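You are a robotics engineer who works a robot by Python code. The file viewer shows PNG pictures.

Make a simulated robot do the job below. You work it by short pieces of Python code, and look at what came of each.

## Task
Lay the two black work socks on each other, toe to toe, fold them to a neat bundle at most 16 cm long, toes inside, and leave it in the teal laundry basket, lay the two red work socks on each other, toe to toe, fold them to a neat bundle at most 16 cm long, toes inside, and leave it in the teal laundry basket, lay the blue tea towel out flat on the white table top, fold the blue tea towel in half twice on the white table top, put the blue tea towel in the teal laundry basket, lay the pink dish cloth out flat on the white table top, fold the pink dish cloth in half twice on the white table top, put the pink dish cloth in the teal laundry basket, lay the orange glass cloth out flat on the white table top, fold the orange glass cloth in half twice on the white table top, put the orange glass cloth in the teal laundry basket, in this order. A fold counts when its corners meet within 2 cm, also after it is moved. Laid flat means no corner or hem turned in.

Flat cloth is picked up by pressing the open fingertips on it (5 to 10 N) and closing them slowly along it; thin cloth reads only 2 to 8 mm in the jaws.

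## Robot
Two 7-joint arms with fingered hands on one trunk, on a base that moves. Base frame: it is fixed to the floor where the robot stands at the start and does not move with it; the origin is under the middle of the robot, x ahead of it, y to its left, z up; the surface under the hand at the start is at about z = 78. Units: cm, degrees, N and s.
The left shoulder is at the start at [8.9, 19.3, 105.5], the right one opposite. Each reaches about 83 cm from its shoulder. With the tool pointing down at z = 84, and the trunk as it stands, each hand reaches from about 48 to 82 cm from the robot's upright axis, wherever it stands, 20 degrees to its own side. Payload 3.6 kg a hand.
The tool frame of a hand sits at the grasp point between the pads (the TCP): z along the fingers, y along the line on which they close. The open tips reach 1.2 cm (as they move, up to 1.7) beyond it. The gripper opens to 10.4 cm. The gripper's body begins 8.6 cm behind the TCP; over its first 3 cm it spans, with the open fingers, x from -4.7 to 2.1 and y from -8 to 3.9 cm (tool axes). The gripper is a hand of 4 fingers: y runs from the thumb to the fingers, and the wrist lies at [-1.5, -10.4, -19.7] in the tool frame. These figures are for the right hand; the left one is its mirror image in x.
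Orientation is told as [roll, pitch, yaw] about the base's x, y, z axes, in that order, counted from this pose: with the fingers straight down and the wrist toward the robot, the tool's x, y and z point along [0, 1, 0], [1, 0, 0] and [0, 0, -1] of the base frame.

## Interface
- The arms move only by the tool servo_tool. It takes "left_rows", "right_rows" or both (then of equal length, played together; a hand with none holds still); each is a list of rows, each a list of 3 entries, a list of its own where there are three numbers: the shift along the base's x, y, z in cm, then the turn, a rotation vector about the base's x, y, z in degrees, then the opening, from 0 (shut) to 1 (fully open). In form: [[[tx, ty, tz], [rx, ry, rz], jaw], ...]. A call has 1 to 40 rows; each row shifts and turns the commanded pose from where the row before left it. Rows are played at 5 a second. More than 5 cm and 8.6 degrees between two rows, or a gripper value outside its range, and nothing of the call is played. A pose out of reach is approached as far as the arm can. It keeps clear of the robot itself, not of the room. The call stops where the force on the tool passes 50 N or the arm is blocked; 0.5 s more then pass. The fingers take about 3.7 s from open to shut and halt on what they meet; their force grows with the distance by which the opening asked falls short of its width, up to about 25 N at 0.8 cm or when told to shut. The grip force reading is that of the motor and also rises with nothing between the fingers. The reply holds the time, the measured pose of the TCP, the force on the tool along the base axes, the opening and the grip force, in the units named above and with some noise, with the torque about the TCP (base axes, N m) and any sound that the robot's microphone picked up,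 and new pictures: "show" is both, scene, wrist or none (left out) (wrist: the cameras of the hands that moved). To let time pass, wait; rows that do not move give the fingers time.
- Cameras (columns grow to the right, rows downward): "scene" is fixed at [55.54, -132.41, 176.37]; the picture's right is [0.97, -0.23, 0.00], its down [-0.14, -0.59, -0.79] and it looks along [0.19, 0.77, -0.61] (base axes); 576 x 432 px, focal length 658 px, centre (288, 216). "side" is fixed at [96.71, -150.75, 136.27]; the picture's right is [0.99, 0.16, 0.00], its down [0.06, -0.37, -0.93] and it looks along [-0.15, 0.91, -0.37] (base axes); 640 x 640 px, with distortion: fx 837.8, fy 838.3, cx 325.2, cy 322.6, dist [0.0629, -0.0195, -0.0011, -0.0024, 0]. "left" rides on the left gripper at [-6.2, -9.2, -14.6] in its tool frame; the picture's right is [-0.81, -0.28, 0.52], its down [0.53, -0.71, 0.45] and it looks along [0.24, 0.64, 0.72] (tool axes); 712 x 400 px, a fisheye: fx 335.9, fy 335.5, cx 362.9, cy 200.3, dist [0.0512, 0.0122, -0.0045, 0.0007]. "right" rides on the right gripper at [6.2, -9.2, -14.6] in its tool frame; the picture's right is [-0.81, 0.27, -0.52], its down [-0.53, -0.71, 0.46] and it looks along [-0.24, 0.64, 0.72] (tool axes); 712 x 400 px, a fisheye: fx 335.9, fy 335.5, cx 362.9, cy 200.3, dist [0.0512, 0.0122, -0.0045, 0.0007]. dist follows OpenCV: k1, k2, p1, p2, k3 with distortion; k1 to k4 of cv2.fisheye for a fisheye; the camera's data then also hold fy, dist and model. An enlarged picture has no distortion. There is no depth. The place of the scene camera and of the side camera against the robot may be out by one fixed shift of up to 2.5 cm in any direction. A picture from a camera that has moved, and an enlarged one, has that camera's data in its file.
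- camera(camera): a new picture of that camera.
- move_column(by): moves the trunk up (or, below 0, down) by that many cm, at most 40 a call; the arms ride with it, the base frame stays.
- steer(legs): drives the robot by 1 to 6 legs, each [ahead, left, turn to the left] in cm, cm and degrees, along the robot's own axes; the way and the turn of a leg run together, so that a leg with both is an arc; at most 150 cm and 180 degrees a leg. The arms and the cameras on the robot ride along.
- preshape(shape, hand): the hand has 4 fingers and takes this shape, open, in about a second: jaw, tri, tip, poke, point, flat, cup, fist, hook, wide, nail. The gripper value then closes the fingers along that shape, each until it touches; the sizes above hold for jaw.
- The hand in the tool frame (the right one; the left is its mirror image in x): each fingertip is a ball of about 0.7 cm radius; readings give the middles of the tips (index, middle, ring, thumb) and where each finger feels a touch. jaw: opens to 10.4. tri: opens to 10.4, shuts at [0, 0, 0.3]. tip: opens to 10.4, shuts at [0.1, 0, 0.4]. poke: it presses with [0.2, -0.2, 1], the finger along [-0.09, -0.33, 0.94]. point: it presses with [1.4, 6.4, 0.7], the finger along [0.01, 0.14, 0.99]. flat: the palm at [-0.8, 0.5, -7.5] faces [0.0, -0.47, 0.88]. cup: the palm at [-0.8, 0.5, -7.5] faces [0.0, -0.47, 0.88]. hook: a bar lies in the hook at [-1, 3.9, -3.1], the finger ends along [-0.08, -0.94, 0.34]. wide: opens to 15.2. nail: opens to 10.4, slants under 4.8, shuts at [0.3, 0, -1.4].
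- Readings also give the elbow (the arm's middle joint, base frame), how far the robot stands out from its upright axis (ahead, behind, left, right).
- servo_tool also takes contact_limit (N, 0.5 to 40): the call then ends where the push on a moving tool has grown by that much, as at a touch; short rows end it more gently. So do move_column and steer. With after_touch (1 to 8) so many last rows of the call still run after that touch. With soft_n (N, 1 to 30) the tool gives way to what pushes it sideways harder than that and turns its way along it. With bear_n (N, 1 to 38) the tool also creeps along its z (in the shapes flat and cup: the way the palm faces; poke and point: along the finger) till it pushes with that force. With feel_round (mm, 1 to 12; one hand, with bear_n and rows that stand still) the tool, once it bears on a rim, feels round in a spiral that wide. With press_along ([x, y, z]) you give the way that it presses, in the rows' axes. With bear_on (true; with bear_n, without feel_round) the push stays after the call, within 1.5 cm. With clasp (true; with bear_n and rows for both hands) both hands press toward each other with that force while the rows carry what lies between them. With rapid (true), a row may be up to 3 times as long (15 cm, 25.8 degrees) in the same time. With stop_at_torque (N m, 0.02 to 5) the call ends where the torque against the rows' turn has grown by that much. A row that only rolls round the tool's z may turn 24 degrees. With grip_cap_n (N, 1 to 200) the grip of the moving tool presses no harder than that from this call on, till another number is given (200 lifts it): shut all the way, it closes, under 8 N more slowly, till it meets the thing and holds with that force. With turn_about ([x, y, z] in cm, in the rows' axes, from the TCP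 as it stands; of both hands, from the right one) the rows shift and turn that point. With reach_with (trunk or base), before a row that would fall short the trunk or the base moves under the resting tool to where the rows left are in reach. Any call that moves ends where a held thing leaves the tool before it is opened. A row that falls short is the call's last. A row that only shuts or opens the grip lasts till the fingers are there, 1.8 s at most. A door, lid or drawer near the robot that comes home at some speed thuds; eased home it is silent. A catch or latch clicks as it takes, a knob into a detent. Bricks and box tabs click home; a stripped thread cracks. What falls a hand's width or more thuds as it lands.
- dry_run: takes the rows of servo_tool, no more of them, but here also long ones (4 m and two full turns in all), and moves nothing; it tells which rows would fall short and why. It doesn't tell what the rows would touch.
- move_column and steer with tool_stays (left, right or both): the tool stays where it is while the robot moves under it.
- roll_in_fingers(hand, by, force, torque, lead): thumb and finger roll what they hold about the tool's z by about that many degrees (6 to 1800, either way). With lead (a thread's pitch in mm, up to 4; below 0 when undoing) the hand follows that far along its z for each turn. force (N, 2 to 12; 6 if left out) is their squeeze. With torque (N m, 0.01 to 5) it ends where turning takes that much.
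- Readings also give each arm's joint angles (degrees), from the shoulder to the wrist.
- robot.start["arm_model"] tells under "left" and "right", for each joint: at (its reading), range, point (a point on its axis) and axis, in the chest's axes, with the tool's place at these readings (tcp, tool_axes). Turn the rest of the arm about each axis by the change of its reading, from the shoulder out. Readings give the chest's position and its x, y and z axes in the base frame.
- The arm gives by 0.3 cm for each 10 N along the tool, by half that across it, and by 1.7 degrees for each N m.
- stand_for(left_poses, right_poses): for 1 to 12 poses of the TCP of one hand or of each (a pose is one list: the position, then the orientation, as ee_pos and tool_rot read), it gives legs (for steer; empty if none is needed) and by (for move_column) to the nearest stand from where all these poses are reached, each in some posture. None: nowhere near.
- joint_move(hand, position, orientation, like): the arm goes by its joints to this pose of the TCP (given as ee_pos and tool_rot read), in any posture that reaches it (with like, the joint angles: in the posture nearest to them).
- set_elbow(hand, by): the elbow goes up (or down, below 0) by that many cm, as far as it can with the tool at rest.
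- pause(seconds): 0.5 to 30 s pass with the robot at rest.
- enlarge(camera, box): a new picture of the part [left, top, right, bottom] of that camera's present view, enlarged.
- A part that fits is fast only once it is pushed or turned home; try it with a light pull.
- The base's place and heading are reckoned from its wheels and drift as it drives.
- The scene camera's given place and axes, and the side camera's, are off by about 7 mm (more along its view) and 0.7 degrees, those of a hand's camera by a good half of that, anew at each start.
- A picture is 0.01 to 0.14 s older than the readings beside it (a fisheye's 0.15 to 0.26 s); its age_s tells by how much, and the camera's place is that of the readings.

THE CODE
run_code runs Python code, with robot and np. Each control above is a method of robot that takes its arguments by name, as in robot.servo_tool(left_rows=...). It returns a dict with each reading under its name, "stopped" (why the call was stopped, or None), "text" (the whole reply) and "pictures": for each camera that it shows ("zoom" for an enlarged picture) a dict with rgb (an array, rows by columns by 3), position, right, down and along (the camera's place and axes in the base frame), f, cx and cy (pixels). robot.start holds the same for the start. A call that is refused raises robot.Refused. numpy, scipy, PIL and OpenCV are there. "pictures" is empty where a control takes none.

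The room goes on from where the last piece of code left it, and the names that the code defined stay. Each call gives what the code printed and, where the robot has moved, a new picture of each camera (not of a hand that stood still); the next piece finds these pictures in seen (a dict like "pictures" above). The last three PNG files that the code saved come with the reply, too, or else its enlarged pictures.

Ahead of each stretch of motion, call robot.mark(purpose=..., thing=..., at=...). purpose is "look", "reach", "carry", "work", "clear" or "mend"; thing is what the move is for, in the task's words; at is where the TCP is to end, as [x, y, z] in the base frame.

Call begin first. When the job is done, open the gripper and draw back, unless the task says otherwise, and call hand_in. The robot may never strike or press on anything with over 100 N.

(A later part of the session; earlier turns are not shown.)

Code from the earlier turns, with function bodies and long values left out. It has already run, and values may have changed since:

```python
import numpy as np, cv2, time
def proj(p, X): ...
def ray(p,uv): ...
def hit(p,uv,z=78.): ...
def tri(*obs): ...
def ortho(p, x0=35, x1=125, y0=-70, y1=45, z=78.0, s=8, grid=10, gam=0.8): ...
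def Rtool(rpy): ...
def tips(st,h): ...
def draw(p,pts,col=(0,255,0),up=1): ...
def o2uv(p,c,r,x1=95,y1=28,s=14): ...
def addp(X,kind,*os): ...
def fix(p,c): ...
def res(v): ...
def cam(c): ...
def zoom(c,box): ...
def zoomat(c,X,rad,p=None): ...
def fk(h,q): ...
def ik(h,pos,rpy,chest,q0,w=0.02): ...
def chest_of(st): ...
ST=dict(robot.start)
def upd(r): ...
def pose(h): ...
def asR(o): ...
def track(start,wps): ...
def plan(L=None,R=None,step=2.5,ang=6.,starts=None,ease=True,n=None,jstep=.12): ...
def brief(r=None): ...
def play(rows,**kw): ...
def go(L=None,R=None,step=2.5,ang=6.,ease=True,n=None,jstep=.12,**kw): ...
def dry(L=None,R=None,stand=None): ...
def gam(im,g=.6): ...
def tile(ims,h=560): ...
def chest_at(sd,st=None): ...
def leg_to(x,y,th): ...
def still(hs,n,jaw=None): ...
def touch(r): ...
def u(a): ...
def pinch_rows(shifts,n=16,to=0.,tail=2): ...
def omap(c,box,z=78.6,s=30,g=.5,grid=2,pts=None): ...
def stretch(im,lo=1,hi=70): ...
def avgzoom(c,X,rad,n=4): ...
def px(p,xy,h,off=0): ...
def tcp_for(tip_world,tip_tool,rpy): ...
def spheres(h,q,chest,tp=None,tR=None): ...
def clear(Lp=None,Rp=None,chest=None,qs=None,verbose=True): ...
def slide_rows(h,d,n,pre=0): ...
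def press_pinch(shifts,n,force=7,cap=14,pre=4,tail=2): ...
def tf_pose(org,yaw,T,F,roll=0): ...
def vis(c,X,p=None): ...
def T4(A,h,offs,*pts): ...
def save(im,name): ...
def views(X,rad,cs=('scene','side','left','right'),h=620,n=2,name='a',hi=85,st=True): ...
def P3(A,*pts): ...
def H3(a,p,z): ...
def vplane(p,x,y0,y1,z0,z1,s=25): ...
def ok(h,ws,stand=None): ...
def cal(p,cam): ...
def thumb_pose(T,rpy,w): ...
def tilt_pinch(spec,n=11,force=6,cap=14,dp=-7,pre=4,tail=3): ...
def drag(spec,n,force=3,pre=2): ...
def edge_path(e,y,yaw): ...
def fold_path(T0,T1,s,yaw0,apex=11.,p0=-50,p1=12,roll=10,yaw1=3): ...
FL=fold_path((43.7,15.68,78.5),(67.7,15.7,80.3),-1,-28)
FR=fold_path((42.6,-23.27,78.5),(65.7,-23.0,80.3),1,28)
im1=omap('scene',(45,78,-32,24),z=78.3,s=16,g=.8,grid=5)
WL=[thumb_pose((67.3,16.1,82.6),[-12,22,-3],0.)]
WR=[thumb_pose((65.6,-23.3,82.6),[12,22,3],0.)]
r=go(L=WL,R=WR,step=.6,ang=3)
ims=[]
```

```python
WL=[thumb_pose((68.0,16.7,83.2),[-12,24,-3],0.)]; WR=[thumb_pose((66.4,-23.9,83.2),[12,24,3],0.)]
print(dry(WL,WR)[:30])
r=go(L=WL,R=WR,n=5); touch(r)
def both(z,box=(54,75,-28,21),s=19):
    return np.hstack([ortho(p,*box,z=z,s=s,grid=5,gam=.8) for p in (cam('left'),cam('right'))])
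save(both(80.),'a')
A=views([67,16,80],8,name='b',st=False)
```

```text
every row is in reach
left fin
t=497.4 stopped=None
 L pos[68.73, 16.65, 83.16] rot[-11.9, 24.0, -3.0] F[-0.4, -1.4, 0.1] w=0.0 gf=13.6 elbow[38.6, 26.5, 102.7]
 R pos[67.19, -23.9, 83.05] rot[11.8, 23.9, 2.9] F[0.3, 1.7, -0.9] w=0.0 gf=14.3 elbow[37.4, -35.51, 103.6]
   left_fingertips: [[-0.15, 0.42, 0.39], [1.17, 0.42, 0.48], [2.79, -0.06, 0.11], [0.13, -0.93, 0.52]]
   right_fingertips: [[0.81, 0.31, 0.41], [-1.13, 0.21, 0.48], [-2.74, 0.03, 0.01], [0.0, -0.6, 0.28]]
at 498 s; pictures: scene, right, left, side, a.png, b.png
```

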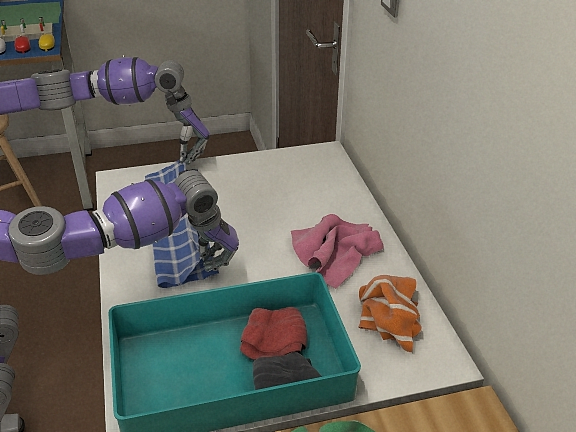

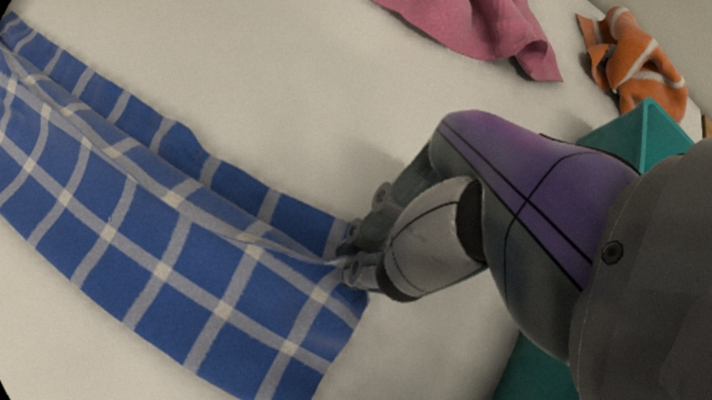

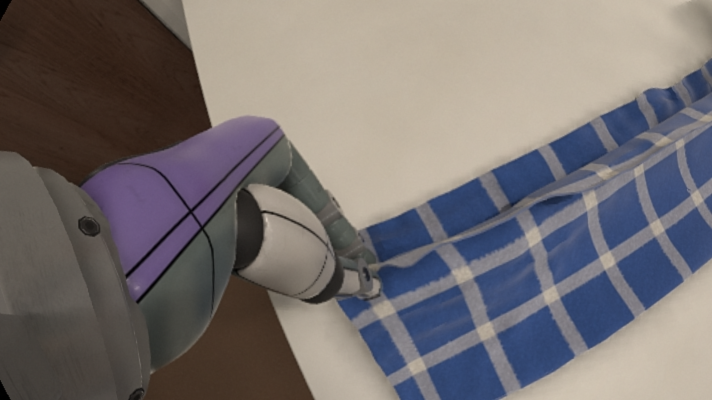

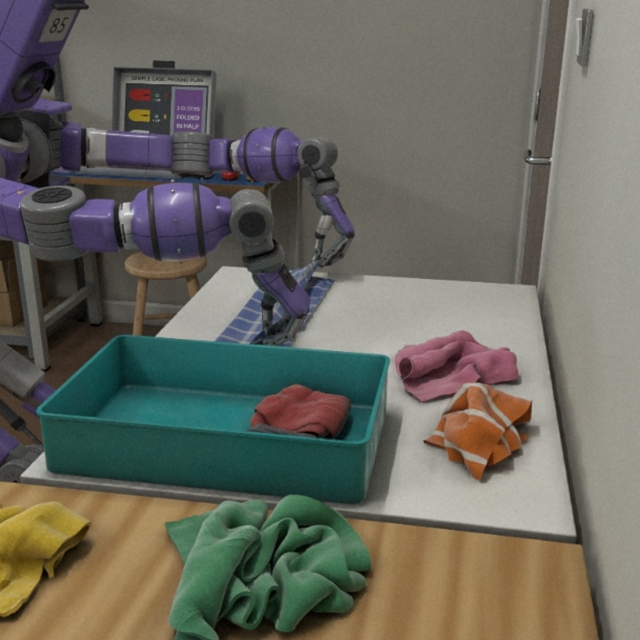

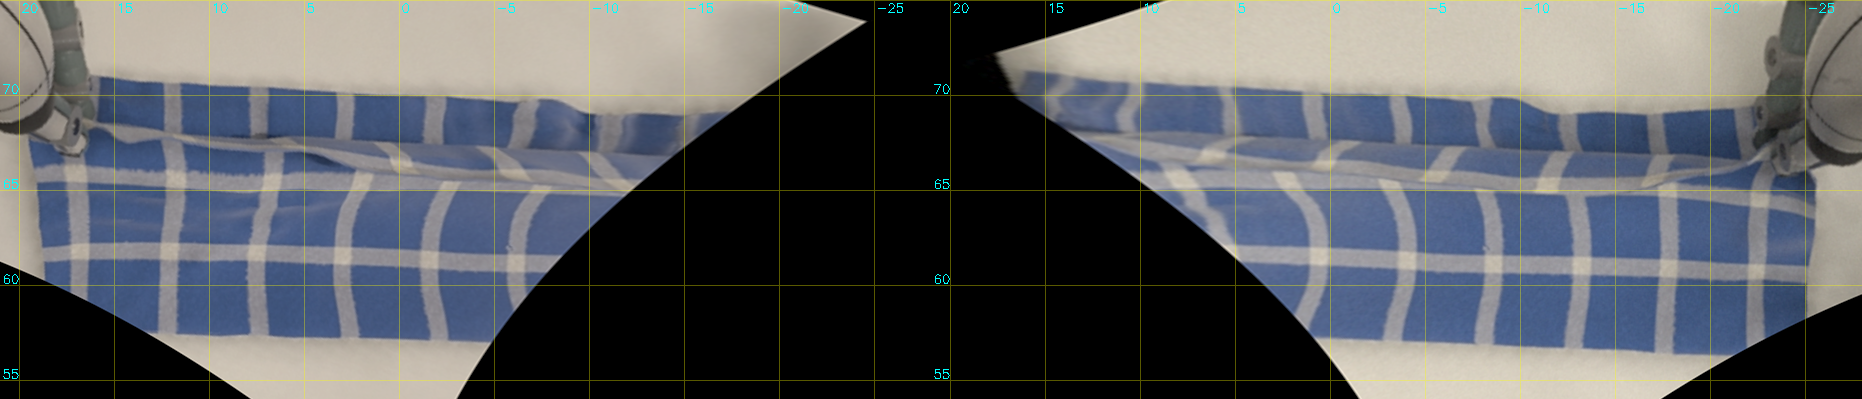

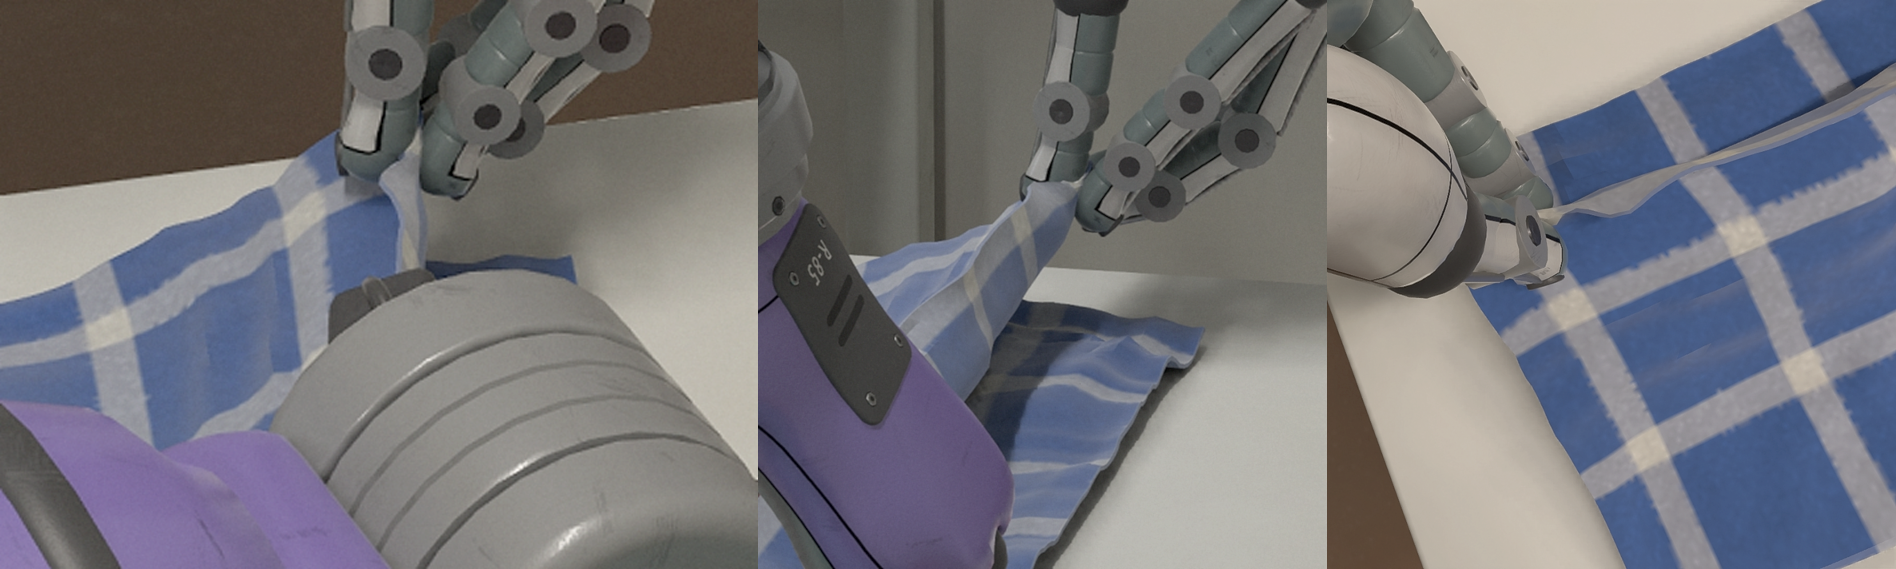

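```python
WL=[thumb_pose((68.4,16.7,81.8),[-11,24,-3],0.),thumb_pose((68.3,16.6,80.2),[-9,24,-3],0.)]; WR=[thumb_pose((66.8,-23.9,81.8),[11,24,3],0.),thumb_pose((66.6,-23.8,80.2),[9,24,3],0.)]
print(dry(WL,WR))
r=go(L=WL,R=WR,n=6); touch(r)
save(both(79.3),'a')
A=views([67,16,80],8,name='b',st=False)
```

```text
every row is in reach
left fingertips at the last pose, as now bent (base frame): [[69.4, 16.4, 79.6], [69.3, 17.8, 79.3], [69.1, 19.4, 79.6], [68.1, 16.7, 80.0]]
right fingertips at the last pose, as now bent (base frame): [[67.5, -23.0, 79.8], [67.3, -24.9, 79.5], [67.4, -26.6, 79.8], [66.7, -23.8, 80.2]]
t=499.2 stopped=None
 L pos[69.17, 16.66, 80.13] rot[-9.2, 24.4, -2.8] F[-0.2, -1.5, 0.3] w=0.0 gf=14.0 elbow[39.1, 24.8, 101.7]
 R pos[67.41, -23.84, 80.16] rot[9.0, 24.2, 3.2] F[0.7, 1.2, -0.9] w=0.0 gf=13.5 elbow[37.7, -34.5, 102.5]
   left_fingertips: [[-0.15, 0.42, 0.39], [1.17, 0.42, 0.48], [2.79, -0.06, 0.11], [0.13, -0.93, 0.52]]
   right_fingertips: [[0.81, 0.31, 0.41], [-1.13, 0.21, 0.48], [-2.74, 0.03, 0.01], [0.0, -0.6, 0.28]]
at 500 s; pictures: scene, right, left, side, a.png, b.png
```

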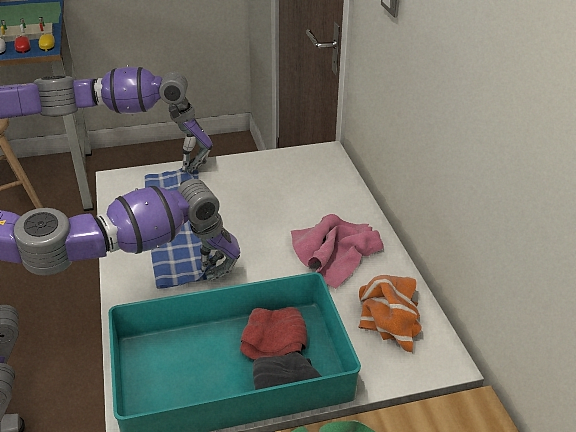

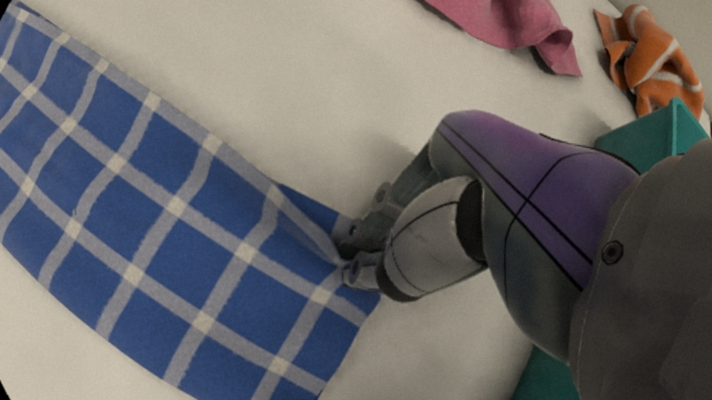

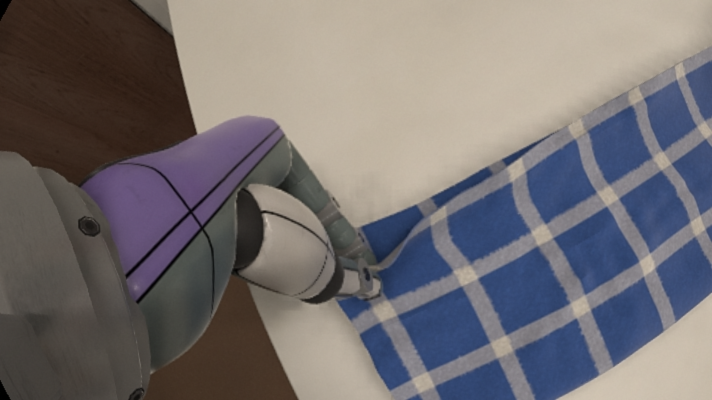

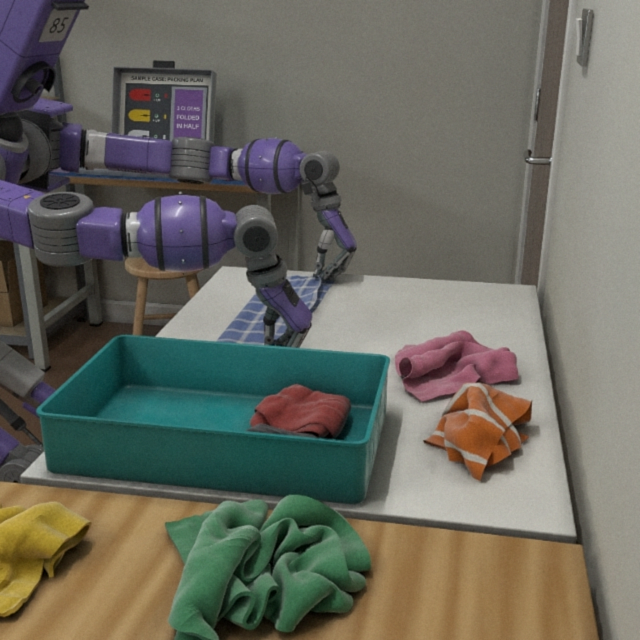

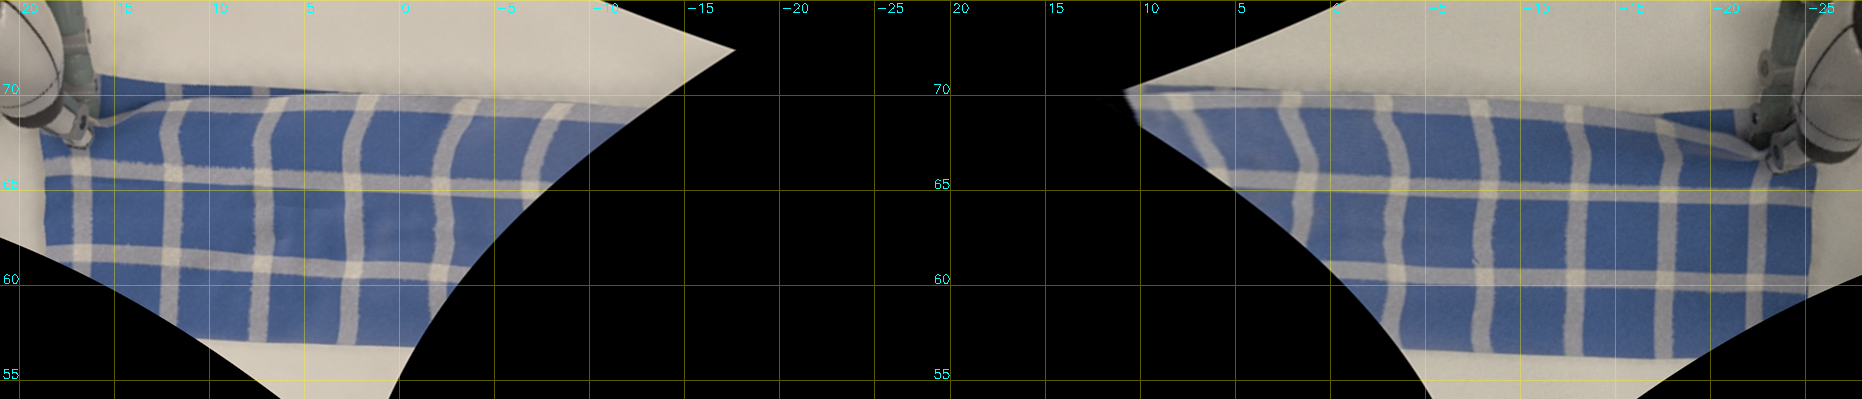

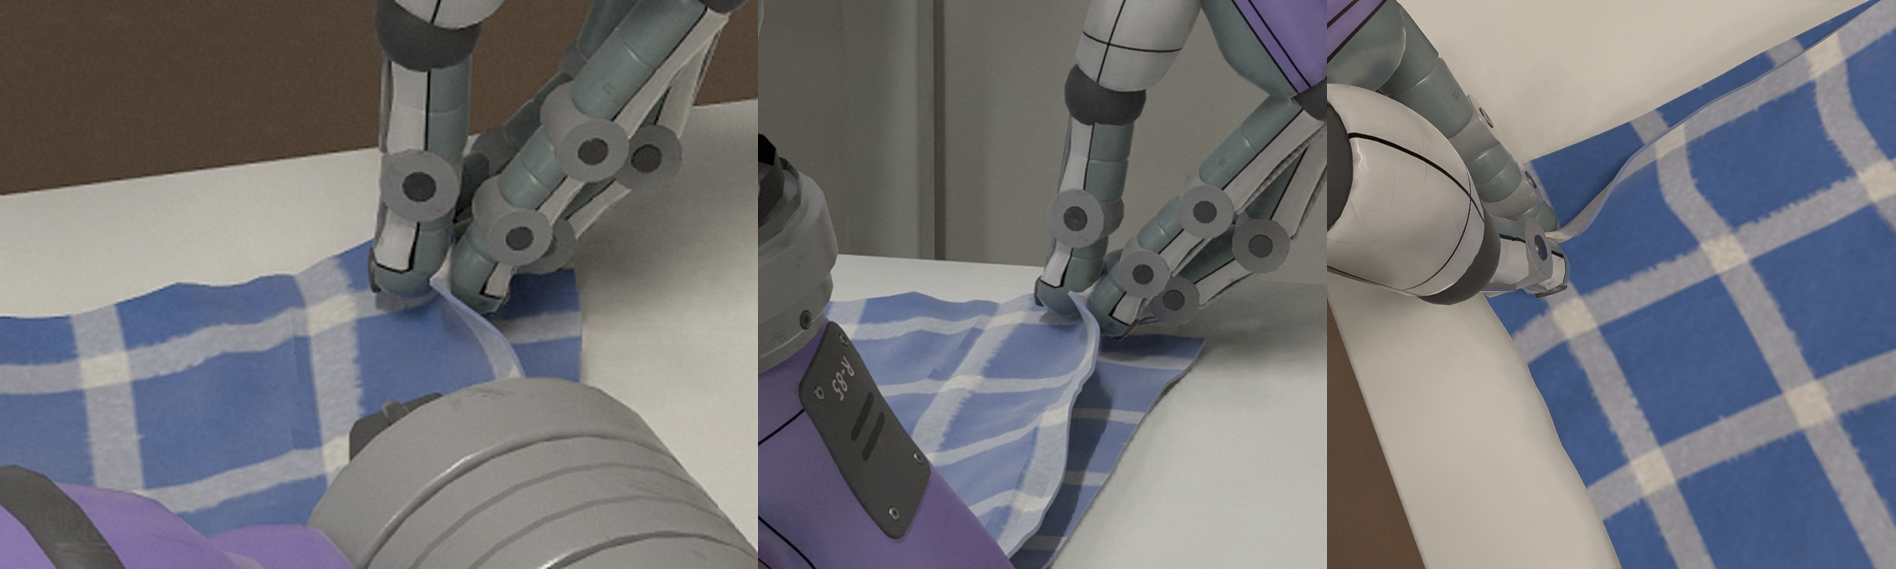

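```python
WL=[thumb_pose((67.9,16.2,80.1),[-7,20,-3],0.),thumb_pose((67.9,16.2,80.5),[-3,8,-3],3.2),thumb_pose((68.3,16.2,83.5),[0,0,-8],5.)]
WR=[thumb_pose((66.2,-23.15,80.1),[7,20,3],0.),thumb_pose((66.2,-23.15,80.5),[3,8,3],3.6),thumb_pose((66.6,-23.15,83.5),[0,0,3],5.)]
robot.mark(purpose='clear',thing='blue tea towel',at=[float(x) for x in WR[-1][0]])
r=go(L=WL,R=WR,step=1.0,ang=3,jstep=.06); touch(r)
save(both(78.8),'a')
A=views([69,16,79],6,name='b',st=False); B=views([68,-23,79],6,name='c',st=False)
```

```text
t=502.7 stopped=None
 L pos[71.49, 15.73, 83.81] rot[0.0, -0.3, -8.2] F[-0.1, 0.1, -0.1] w=4.75 gf=0.0 elbow[35.7, 32.2, 101.1]
 R pos[69.82, -23.04, 83.84] rot[0.2, -0.2, 2.9] F[0.2, -0.1, 0.3] w=4.81 gf=0.0 elbow[34.7, -40.2, 103.6]
   left_fingertips: [[-0.58, 3.07, 0.36], [1.08, 3.13, 0.41], [2.72, 3.16, -0.02], [0.01, -3.31, 0.28]]
   right_fingertips: [[0.59, 3.19, 0.43], [-1.09, 3.22, 0.43], [-2.76, 3.26, -0.03], [0.03, -3.33, 0.32]]
at 503 s; pictures: scene, right, left, side, a.png, b.png, c.png
```

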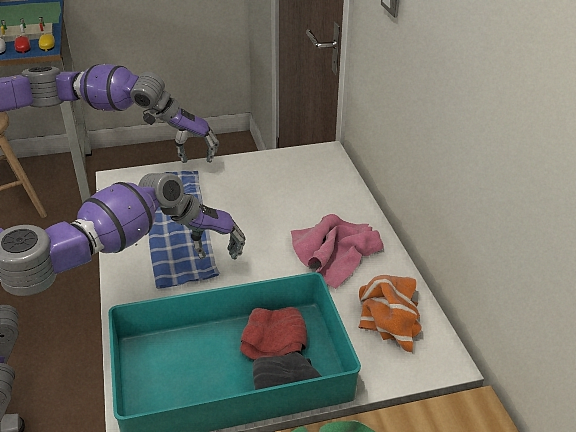

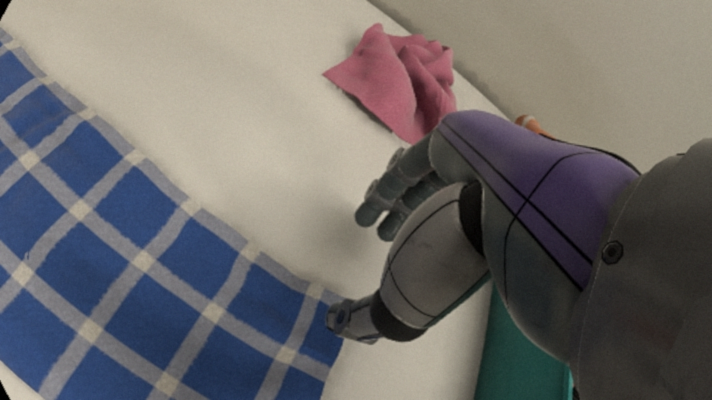

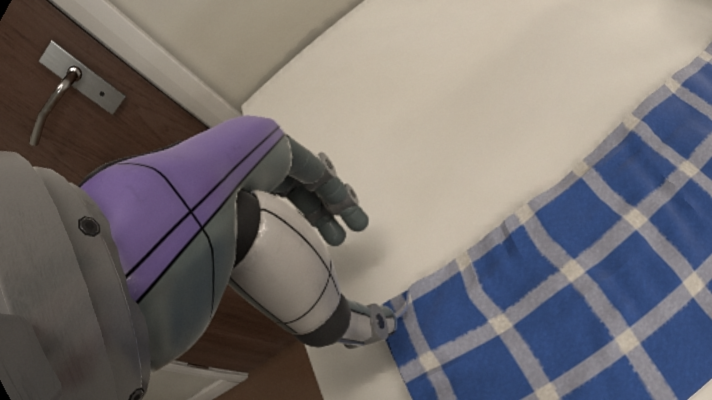

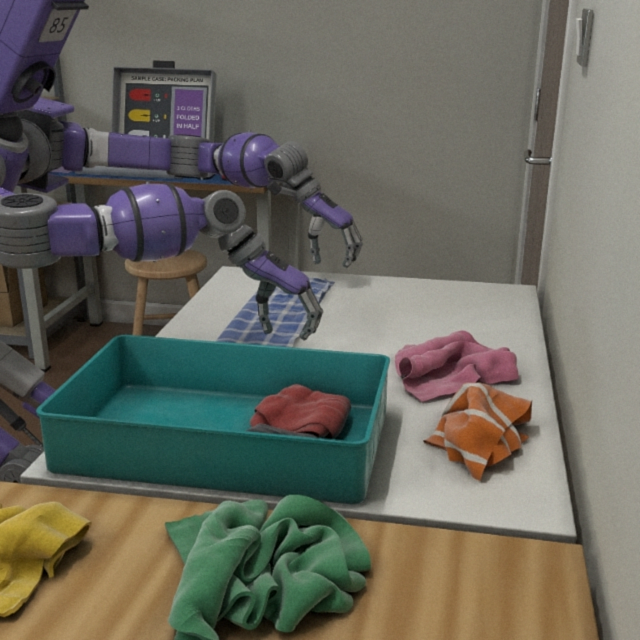

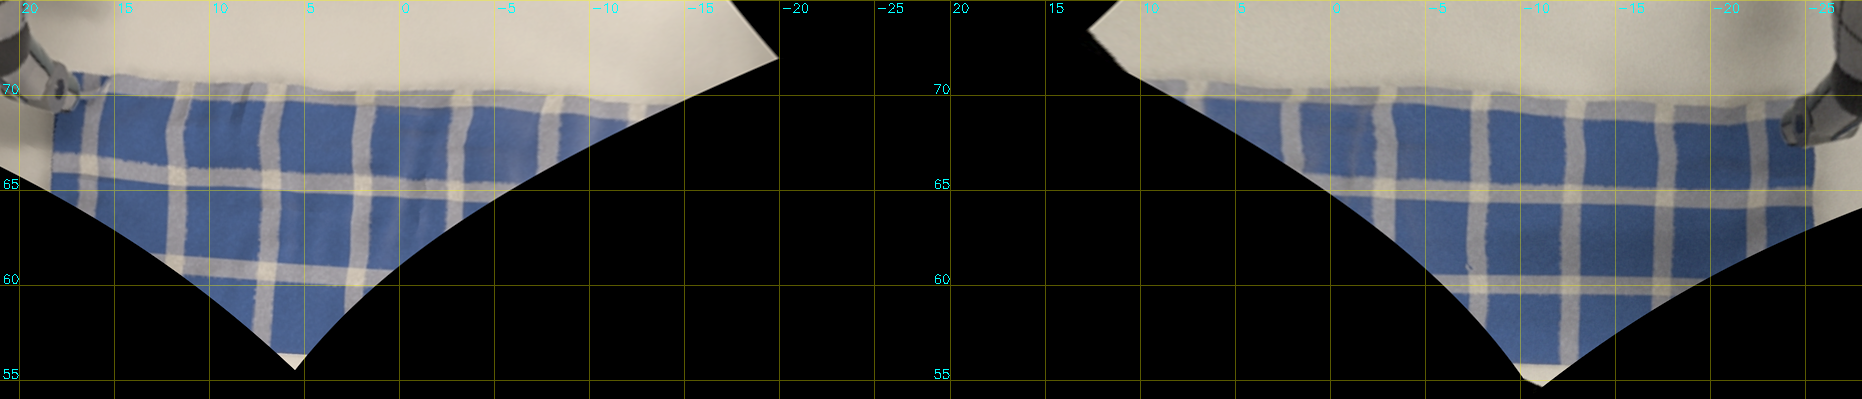

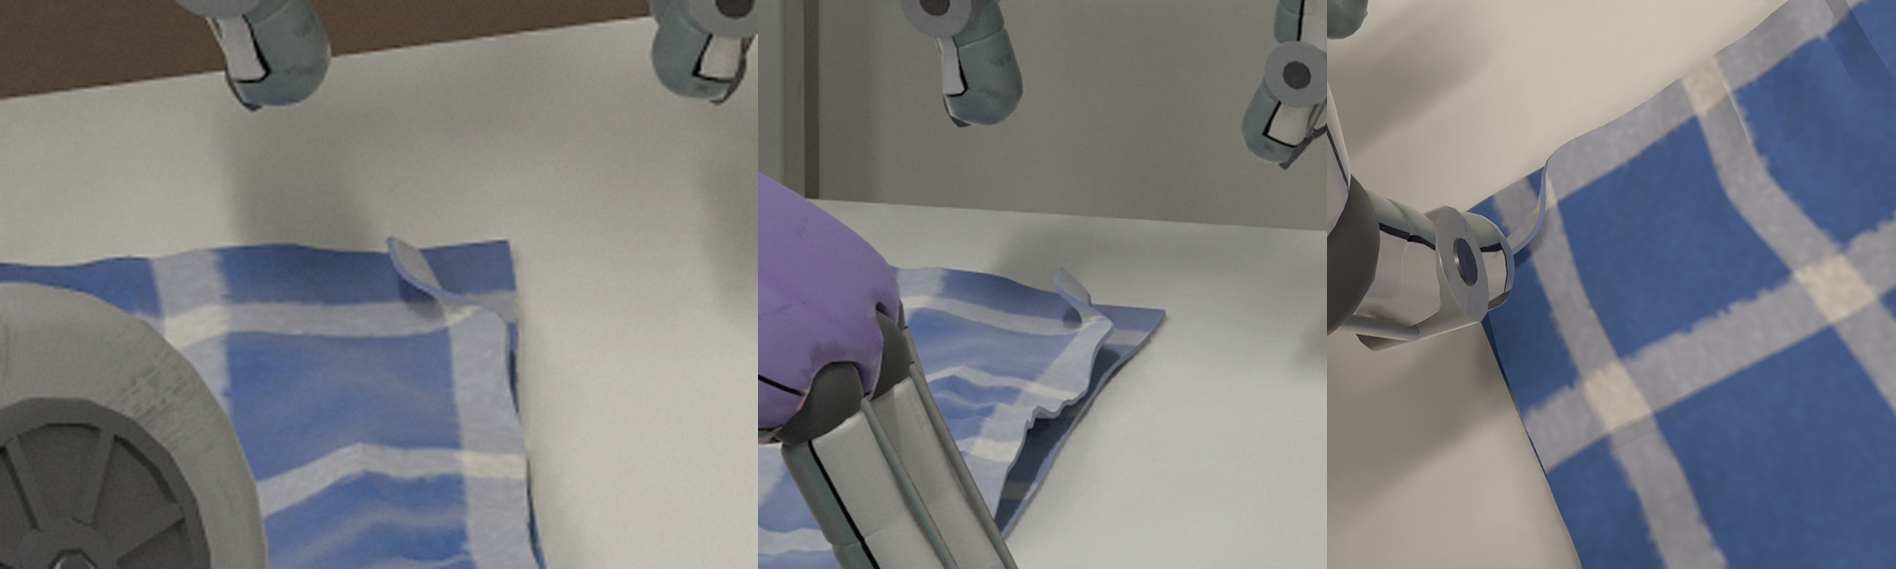

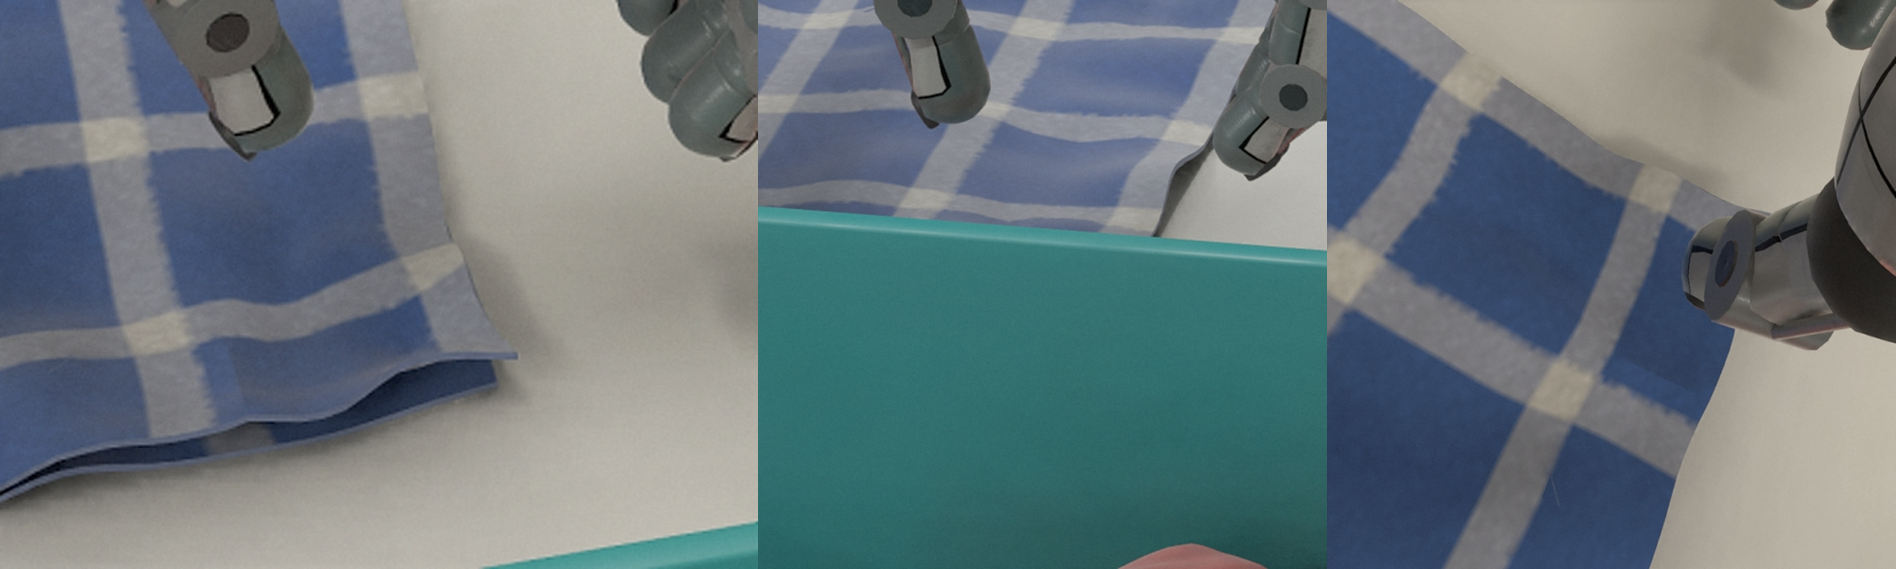

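```python
print('tip',P3(A,(388,240),(1060,270),None))
print('bottom corner',P3(A,(508,241),(1165,311),None))
print('hem bend',P3(A,(505,318),(1112,325),(1548,160)))
print('side edge bend',P3(A,(420,255),None,None) if 0 else H3(A[0],(405,258),78.6))
print(tips(ST,'left').round(2))
```

```text
tip (array([69.24, 16.85, 79.18]), [0.03, 0.03])
bottom corner (array([71.25, 18.23, 77.93]), [0.02, 0.02])
hem bend (array([70.8 , 14.94, 78.77]), [0.1, 0.13, 0.23])
side edge bend [69.48 17.12 78.6 ]
[[74.45 14.72 83.47]
 [74.74 16.35 83.42]
 [75.01 17.97 83.85]
 [68.22 16.21 83.51]]
at 503 s; pictures: none, as the robot has not moved
```

```python
def rot_path(C0,C1,a0,da,off,yaw0,n=6,z=79.4,pitch=-1):
    """press point at signed offset off along axis a0 from centre; returns poses"""
    out=[]
    for i in range(n+1):
        f=i/n; c=np.array(C0,float)*(1-f)+np.array(C1,float)*f
        p=np.r_[c,z]+u(a0+da*f)*off; out.append((p,[0,pitch,yaw0+da*f],None))
    return out
for da,ys in ((91,[(-80,-45),(-90,-30),(-90,-50)]),(-89,[(45,80),(30,90),(40,90)])):
  for yl,yr in ys:
    for off in (11,13):
        L=rot_path((63.4,-3.5),(62.8,-3.3),87.9,da,off,yl); R=rot_path((63.4,-3.5),(62.8,-3.3),87.9,da,-off,yr)
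        a,b=ok('left',L),ok('right',R)
        print(da,yl,yr,off,a[0],b[0],'' if a[0] else a[1][:100].replace('\n',' '),'' if b[0] else b[1][:100].replace('\n',' '))
```

```text
91 -80 -45 11 True True  
91 -80 -45 13 True False  right hand would fall short: row 7 (row 7: the arm is stretched; short by 1.6 cm and 7.0 degrees; th
91 -90 -30 11 True False  right hand would fall short: row 7 (row 7: the arm is stretched; short by 1.5 cm and 8.0 degrees; th
91 -90 -30 13 True False  right hand would fall short: row 6, 7 (row 6: the arm is stretched; short by 0.5 cm and 2.0 degrees;
91 -90 -50 11 True True  
91 -90 -50 13 True False  right hand would fall short: row 7 (row 7: the arm is stretched; short by 0.9 cm and 4.0 degrees; th
-89 45 80 11 True True  
-89 45 80 13 False True left hand would fall short: row 7 (row 7: the arm is stretched; short by 1.1 cm and 5.0 degrees; the 
-89 30 90 11 False True left hand would fall short: row 7 (row 7: the arm is stretched; short by 1.0 cm and 5.0 degrees; the 
-89 30 90 13 False True left hand would fall short: row 7 (row 7: the arm is stretched; short by 3.3 cm and 14.0 degrees; th 
-89 40 90 11 True True  
-89 40 90 13 False True left hand would fall short: row 7 (row 7: the arm is stretched; short by 1.8 cm and 8.0 degrees; the
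at 503 s; pictures: scene, side
```

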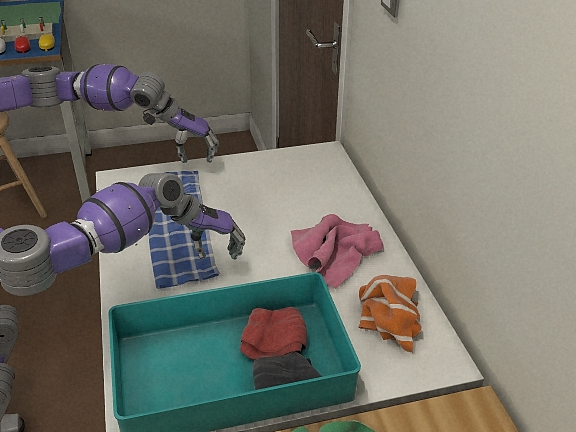

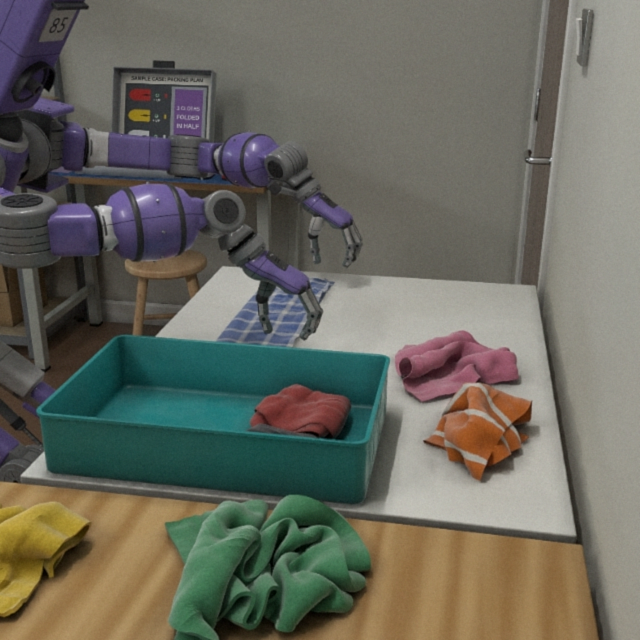

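```python
RL=rot_path((63.4,-3.5),(62.9,-3.3),87.9,-89,11,42); RR=rot_path((63.4,-3.5),(62.9,-3.3),87.9,-89,-12.5,82)
print(ok('left',RL)[0],ok('right',RR)[0])
qs=None
for a,b in zip(RL,RR):
    d,Q=clear((a[0],a[1]),(b[0],b[1]),qs=qs); qs={h:Q[h][0] for h in Q}
T=np.array([66.3,14.7,0])
S0=thumb_pose(T+[0,0,81.8],[0,-4,30],1.5); S1=thumb_pose(T+[0,0,79.6],[0,-4,33],.7); S2=thumb_pose(T+[0,0,79.1],[0,1,33],4.4)
print(ok('left',[S0,S1,S2]))
print(clear((S1[0],S1[1]),(RR[0][0]+[0,0,3],RR[0][1]))[0])
```

```text
True True
gap (7.1, 'cam', 'knuckle') lowest (82.8, 'right', 'knuckle') err 0.0 0.0
gap (6.4, 'cam', 'knuckle') lowest (83.3, 'left', 'knuckle') err 0.0 0.0
gap (6.7, 'cam', 'knuckle') lowest (83.5, 'right', 'knuckle') err 0.0 0.0
gap (6.4, 'cam', 'knuckle') lowest (83.1, 'left', 'knuckle') err 0.0 0.0
gap (6.9, 'cam', 'knuckle') lowest (83.5, 'right', 'knuckle') err 0.0 0.0
gap (6.4, 'cam', 'knuckle') lowest (83.5, 'left', 'knuckle') err 0.0 0.0
gap (1.5, 'elbow', 'cam') lowest (82.6, 'right', 'elbow') err 0.0 0.0
(True, 'every row is in reach\nleft fingertips at the last pose, as now bent (base frame): [[71.7, 17.5, 78.8], [70.8, 18.9, 78.8], [69.9, 20.4, 79.2], [66.0, 14.5, 79.1]]')
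gap (11.8, 'cam', 'fingers') lowest (83.4, 'left', 'knuckle') err 0.0 0.0
(11.8, 'cam', 'fingers')
at 503 s; pictures: scene, side
```

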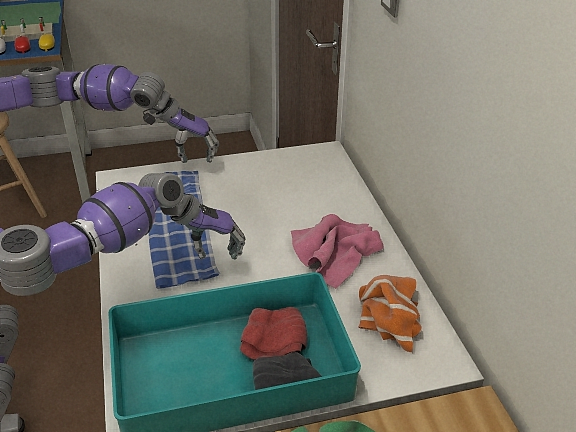

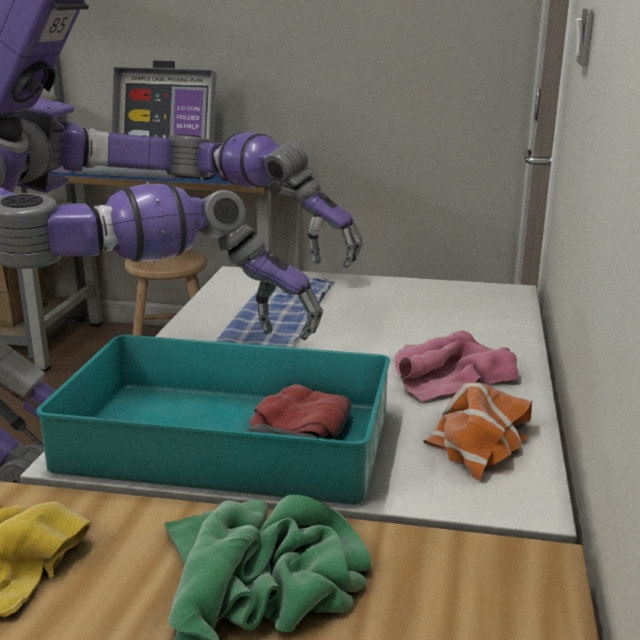

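```python
robot.mark(purpose='work',thing='blue tea towel',at=[float(x) for x in S2[0]])
hov=(RR[0][0]+[0,0,3.5],RR[0][1],.7)
r=go(L=[S0,S1],R=[((RR[0][0]+[1,-1,4.5]),[0,-1,68],.65),hov],step=1.5,ang=7)
print(tips(ST,'left').round(2))
r=play(still(['left'],3),bear_n=2.5); brief(); print(tips(ST,'left').round(2))
A=views([69,16,79],6,name='b',st=False)
```

```text
t=505.7 stopped=None
 L pos[67.2, 15.3, 79.95] rot[0.1, -4.0, 32.9] F[-0.2, 0.4, 0.1] w=1.01 gf=2.9 elbow[36.1, 30.7, 99.1]
 R pos[62.94, -15.92, 82.86] rot[-0.2, -1.1, 82.1] F[0.5, -0.3, 0.4] w=7.31 gf=0.0 elbow[36.0, -37.5, 100.7]
[[68.44 15.39 79.73]
 [67.52 16.76 79.69]
 [66.61 18.18 79.94]
 [66.58 14.76 79.73]]
t=506.6 stopped=None
 L pos[67.19, 15.31, 79.69] rot[0.1, -4.0, 32.9] F[-0.1, 0.1, 0.2] w=0.76 gf=0.1 elbow[36.1, 30.7, 98.9]
 R pos[62.94, -15.94, 82.86] rot[-0.2, -1.0, 82.0] F[0.4, 0.0, 0.3] w=7.31 gf=0.0 elbow[36.0, -37.5, 100.7]
[[68.33 15.38 79.31]
 [67.6  16.82 79.38]
 [66.6  18.19 79.68]
 [66.24 14.8  79.33]]
at 507 s; pictures: scene, right, left, side, b.png
```

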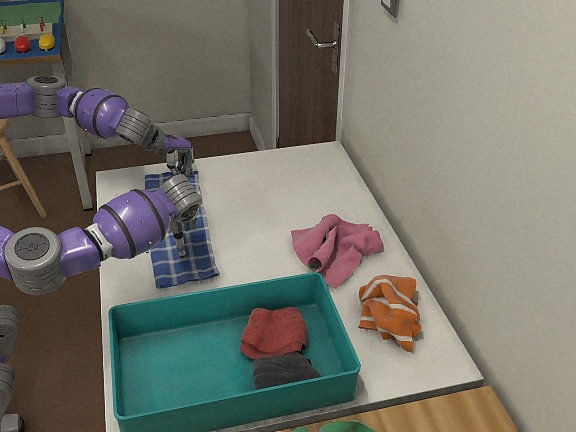

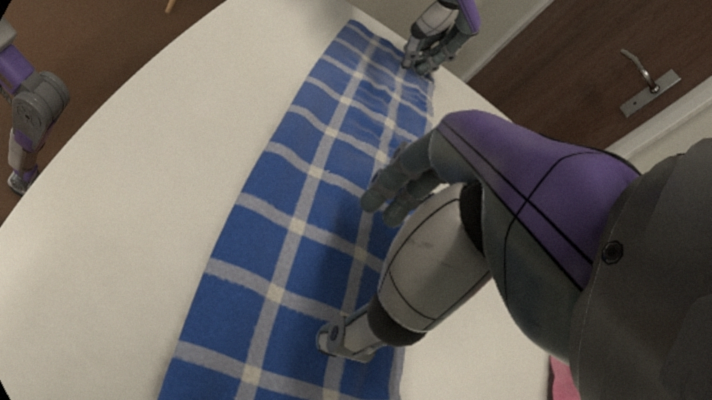

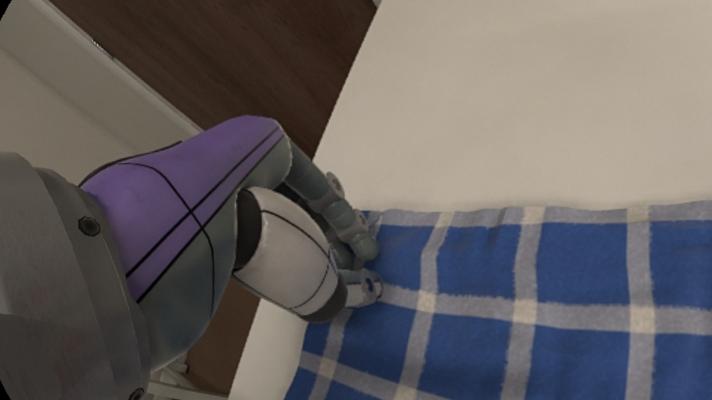

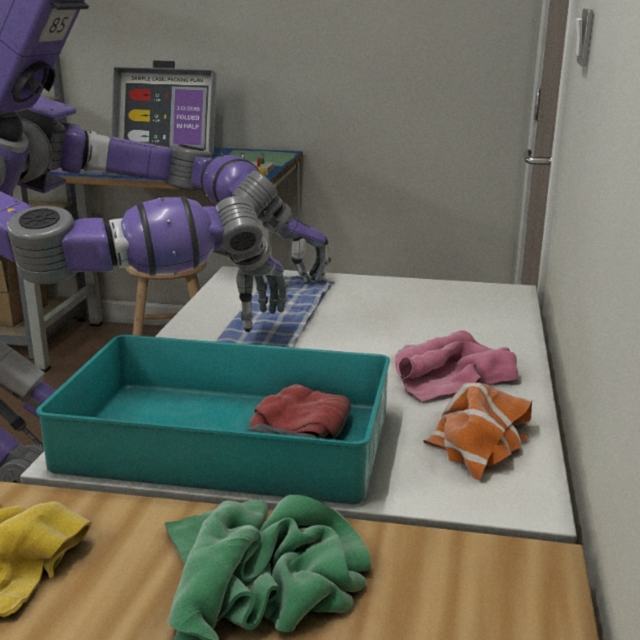

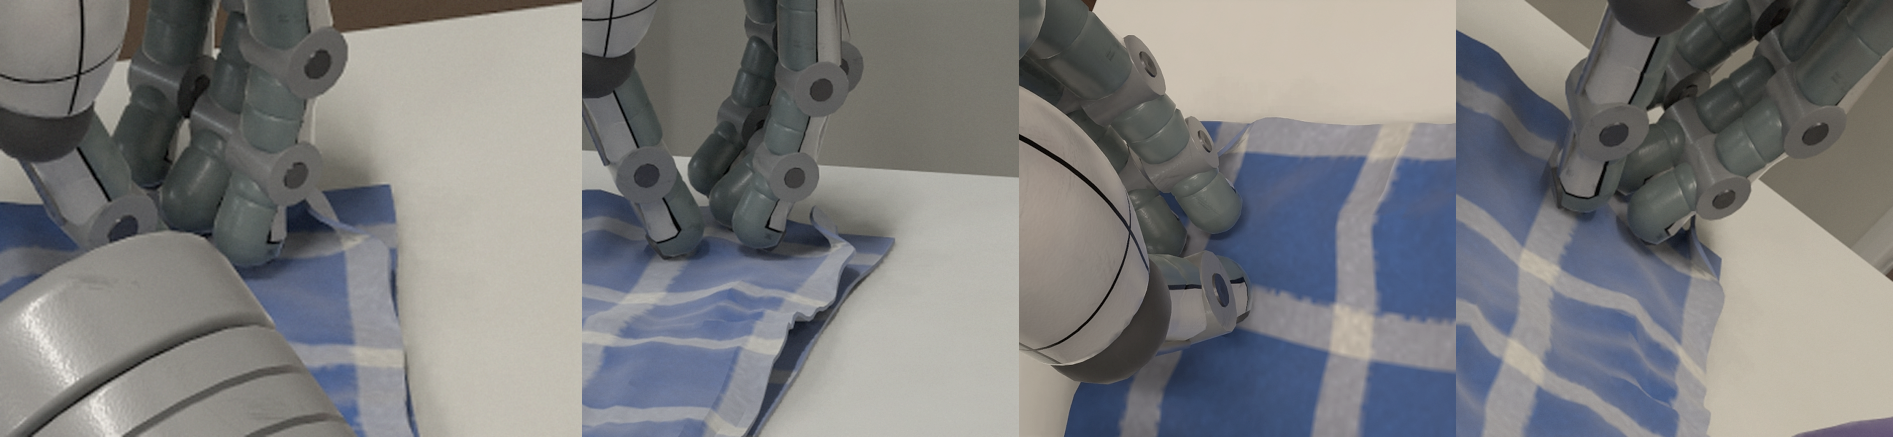

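```python
T=np.array([66.35,14.8,0])
W=[thumb_pose(T+[0,0,78.95],[0,-9,33],.9),thumb_pose(T+[0,0,78.95],[0,-5.5,33],2.2),thumb_pose(T+[0,0,78.95],[0,-3,33],3.5),thumb_pose(T+[0,0,79.0],[0,0,33],3.8)]
r=go(L=W,step=.4,ang=2.5,jstep=.04,ease=False); touch(r); print(tips(ST,'left').round(2))
A=views([69,16,79],6,name='b',st=False)
```

```text
t=509.1 stopped=None
 L pos[68.57, 16.21, 79.35] rot[0.0, -0.2, 33.4] F[0.1, 0.4, 1.9] w=4.0 gf=10.3 elbow[36.5, 29.9, 99.0]
 R pos[62.92, -15.94, 82.87] rot[-0.2, -1.0, 82.0] F[0.3, 0.0, 0.1] w=7.31 gf=0.0 elbow[36.0, -37.5, 100.7]
   left_fingertips: [[-0.62, 2.55, 0.33], [1.14, 2.58, 0.45], [2.85, 2.33, -0.02], [0.03, -3.01, 0.37]]
   right_fingertips: [[0.57, 4.33, 0.42], [-1.01, 4.21, 0.35], [-2.81, 4.49, -0.04], [0.01, -4.53, 0.3]]
[[71.04 17.1  79.03]
 [70.1  18.58 78.91]
 [68.95 19.87 79.38]
 [66.04 14.58 78.97]]
at 510 s; pictures: scene, left, side, b.png
```

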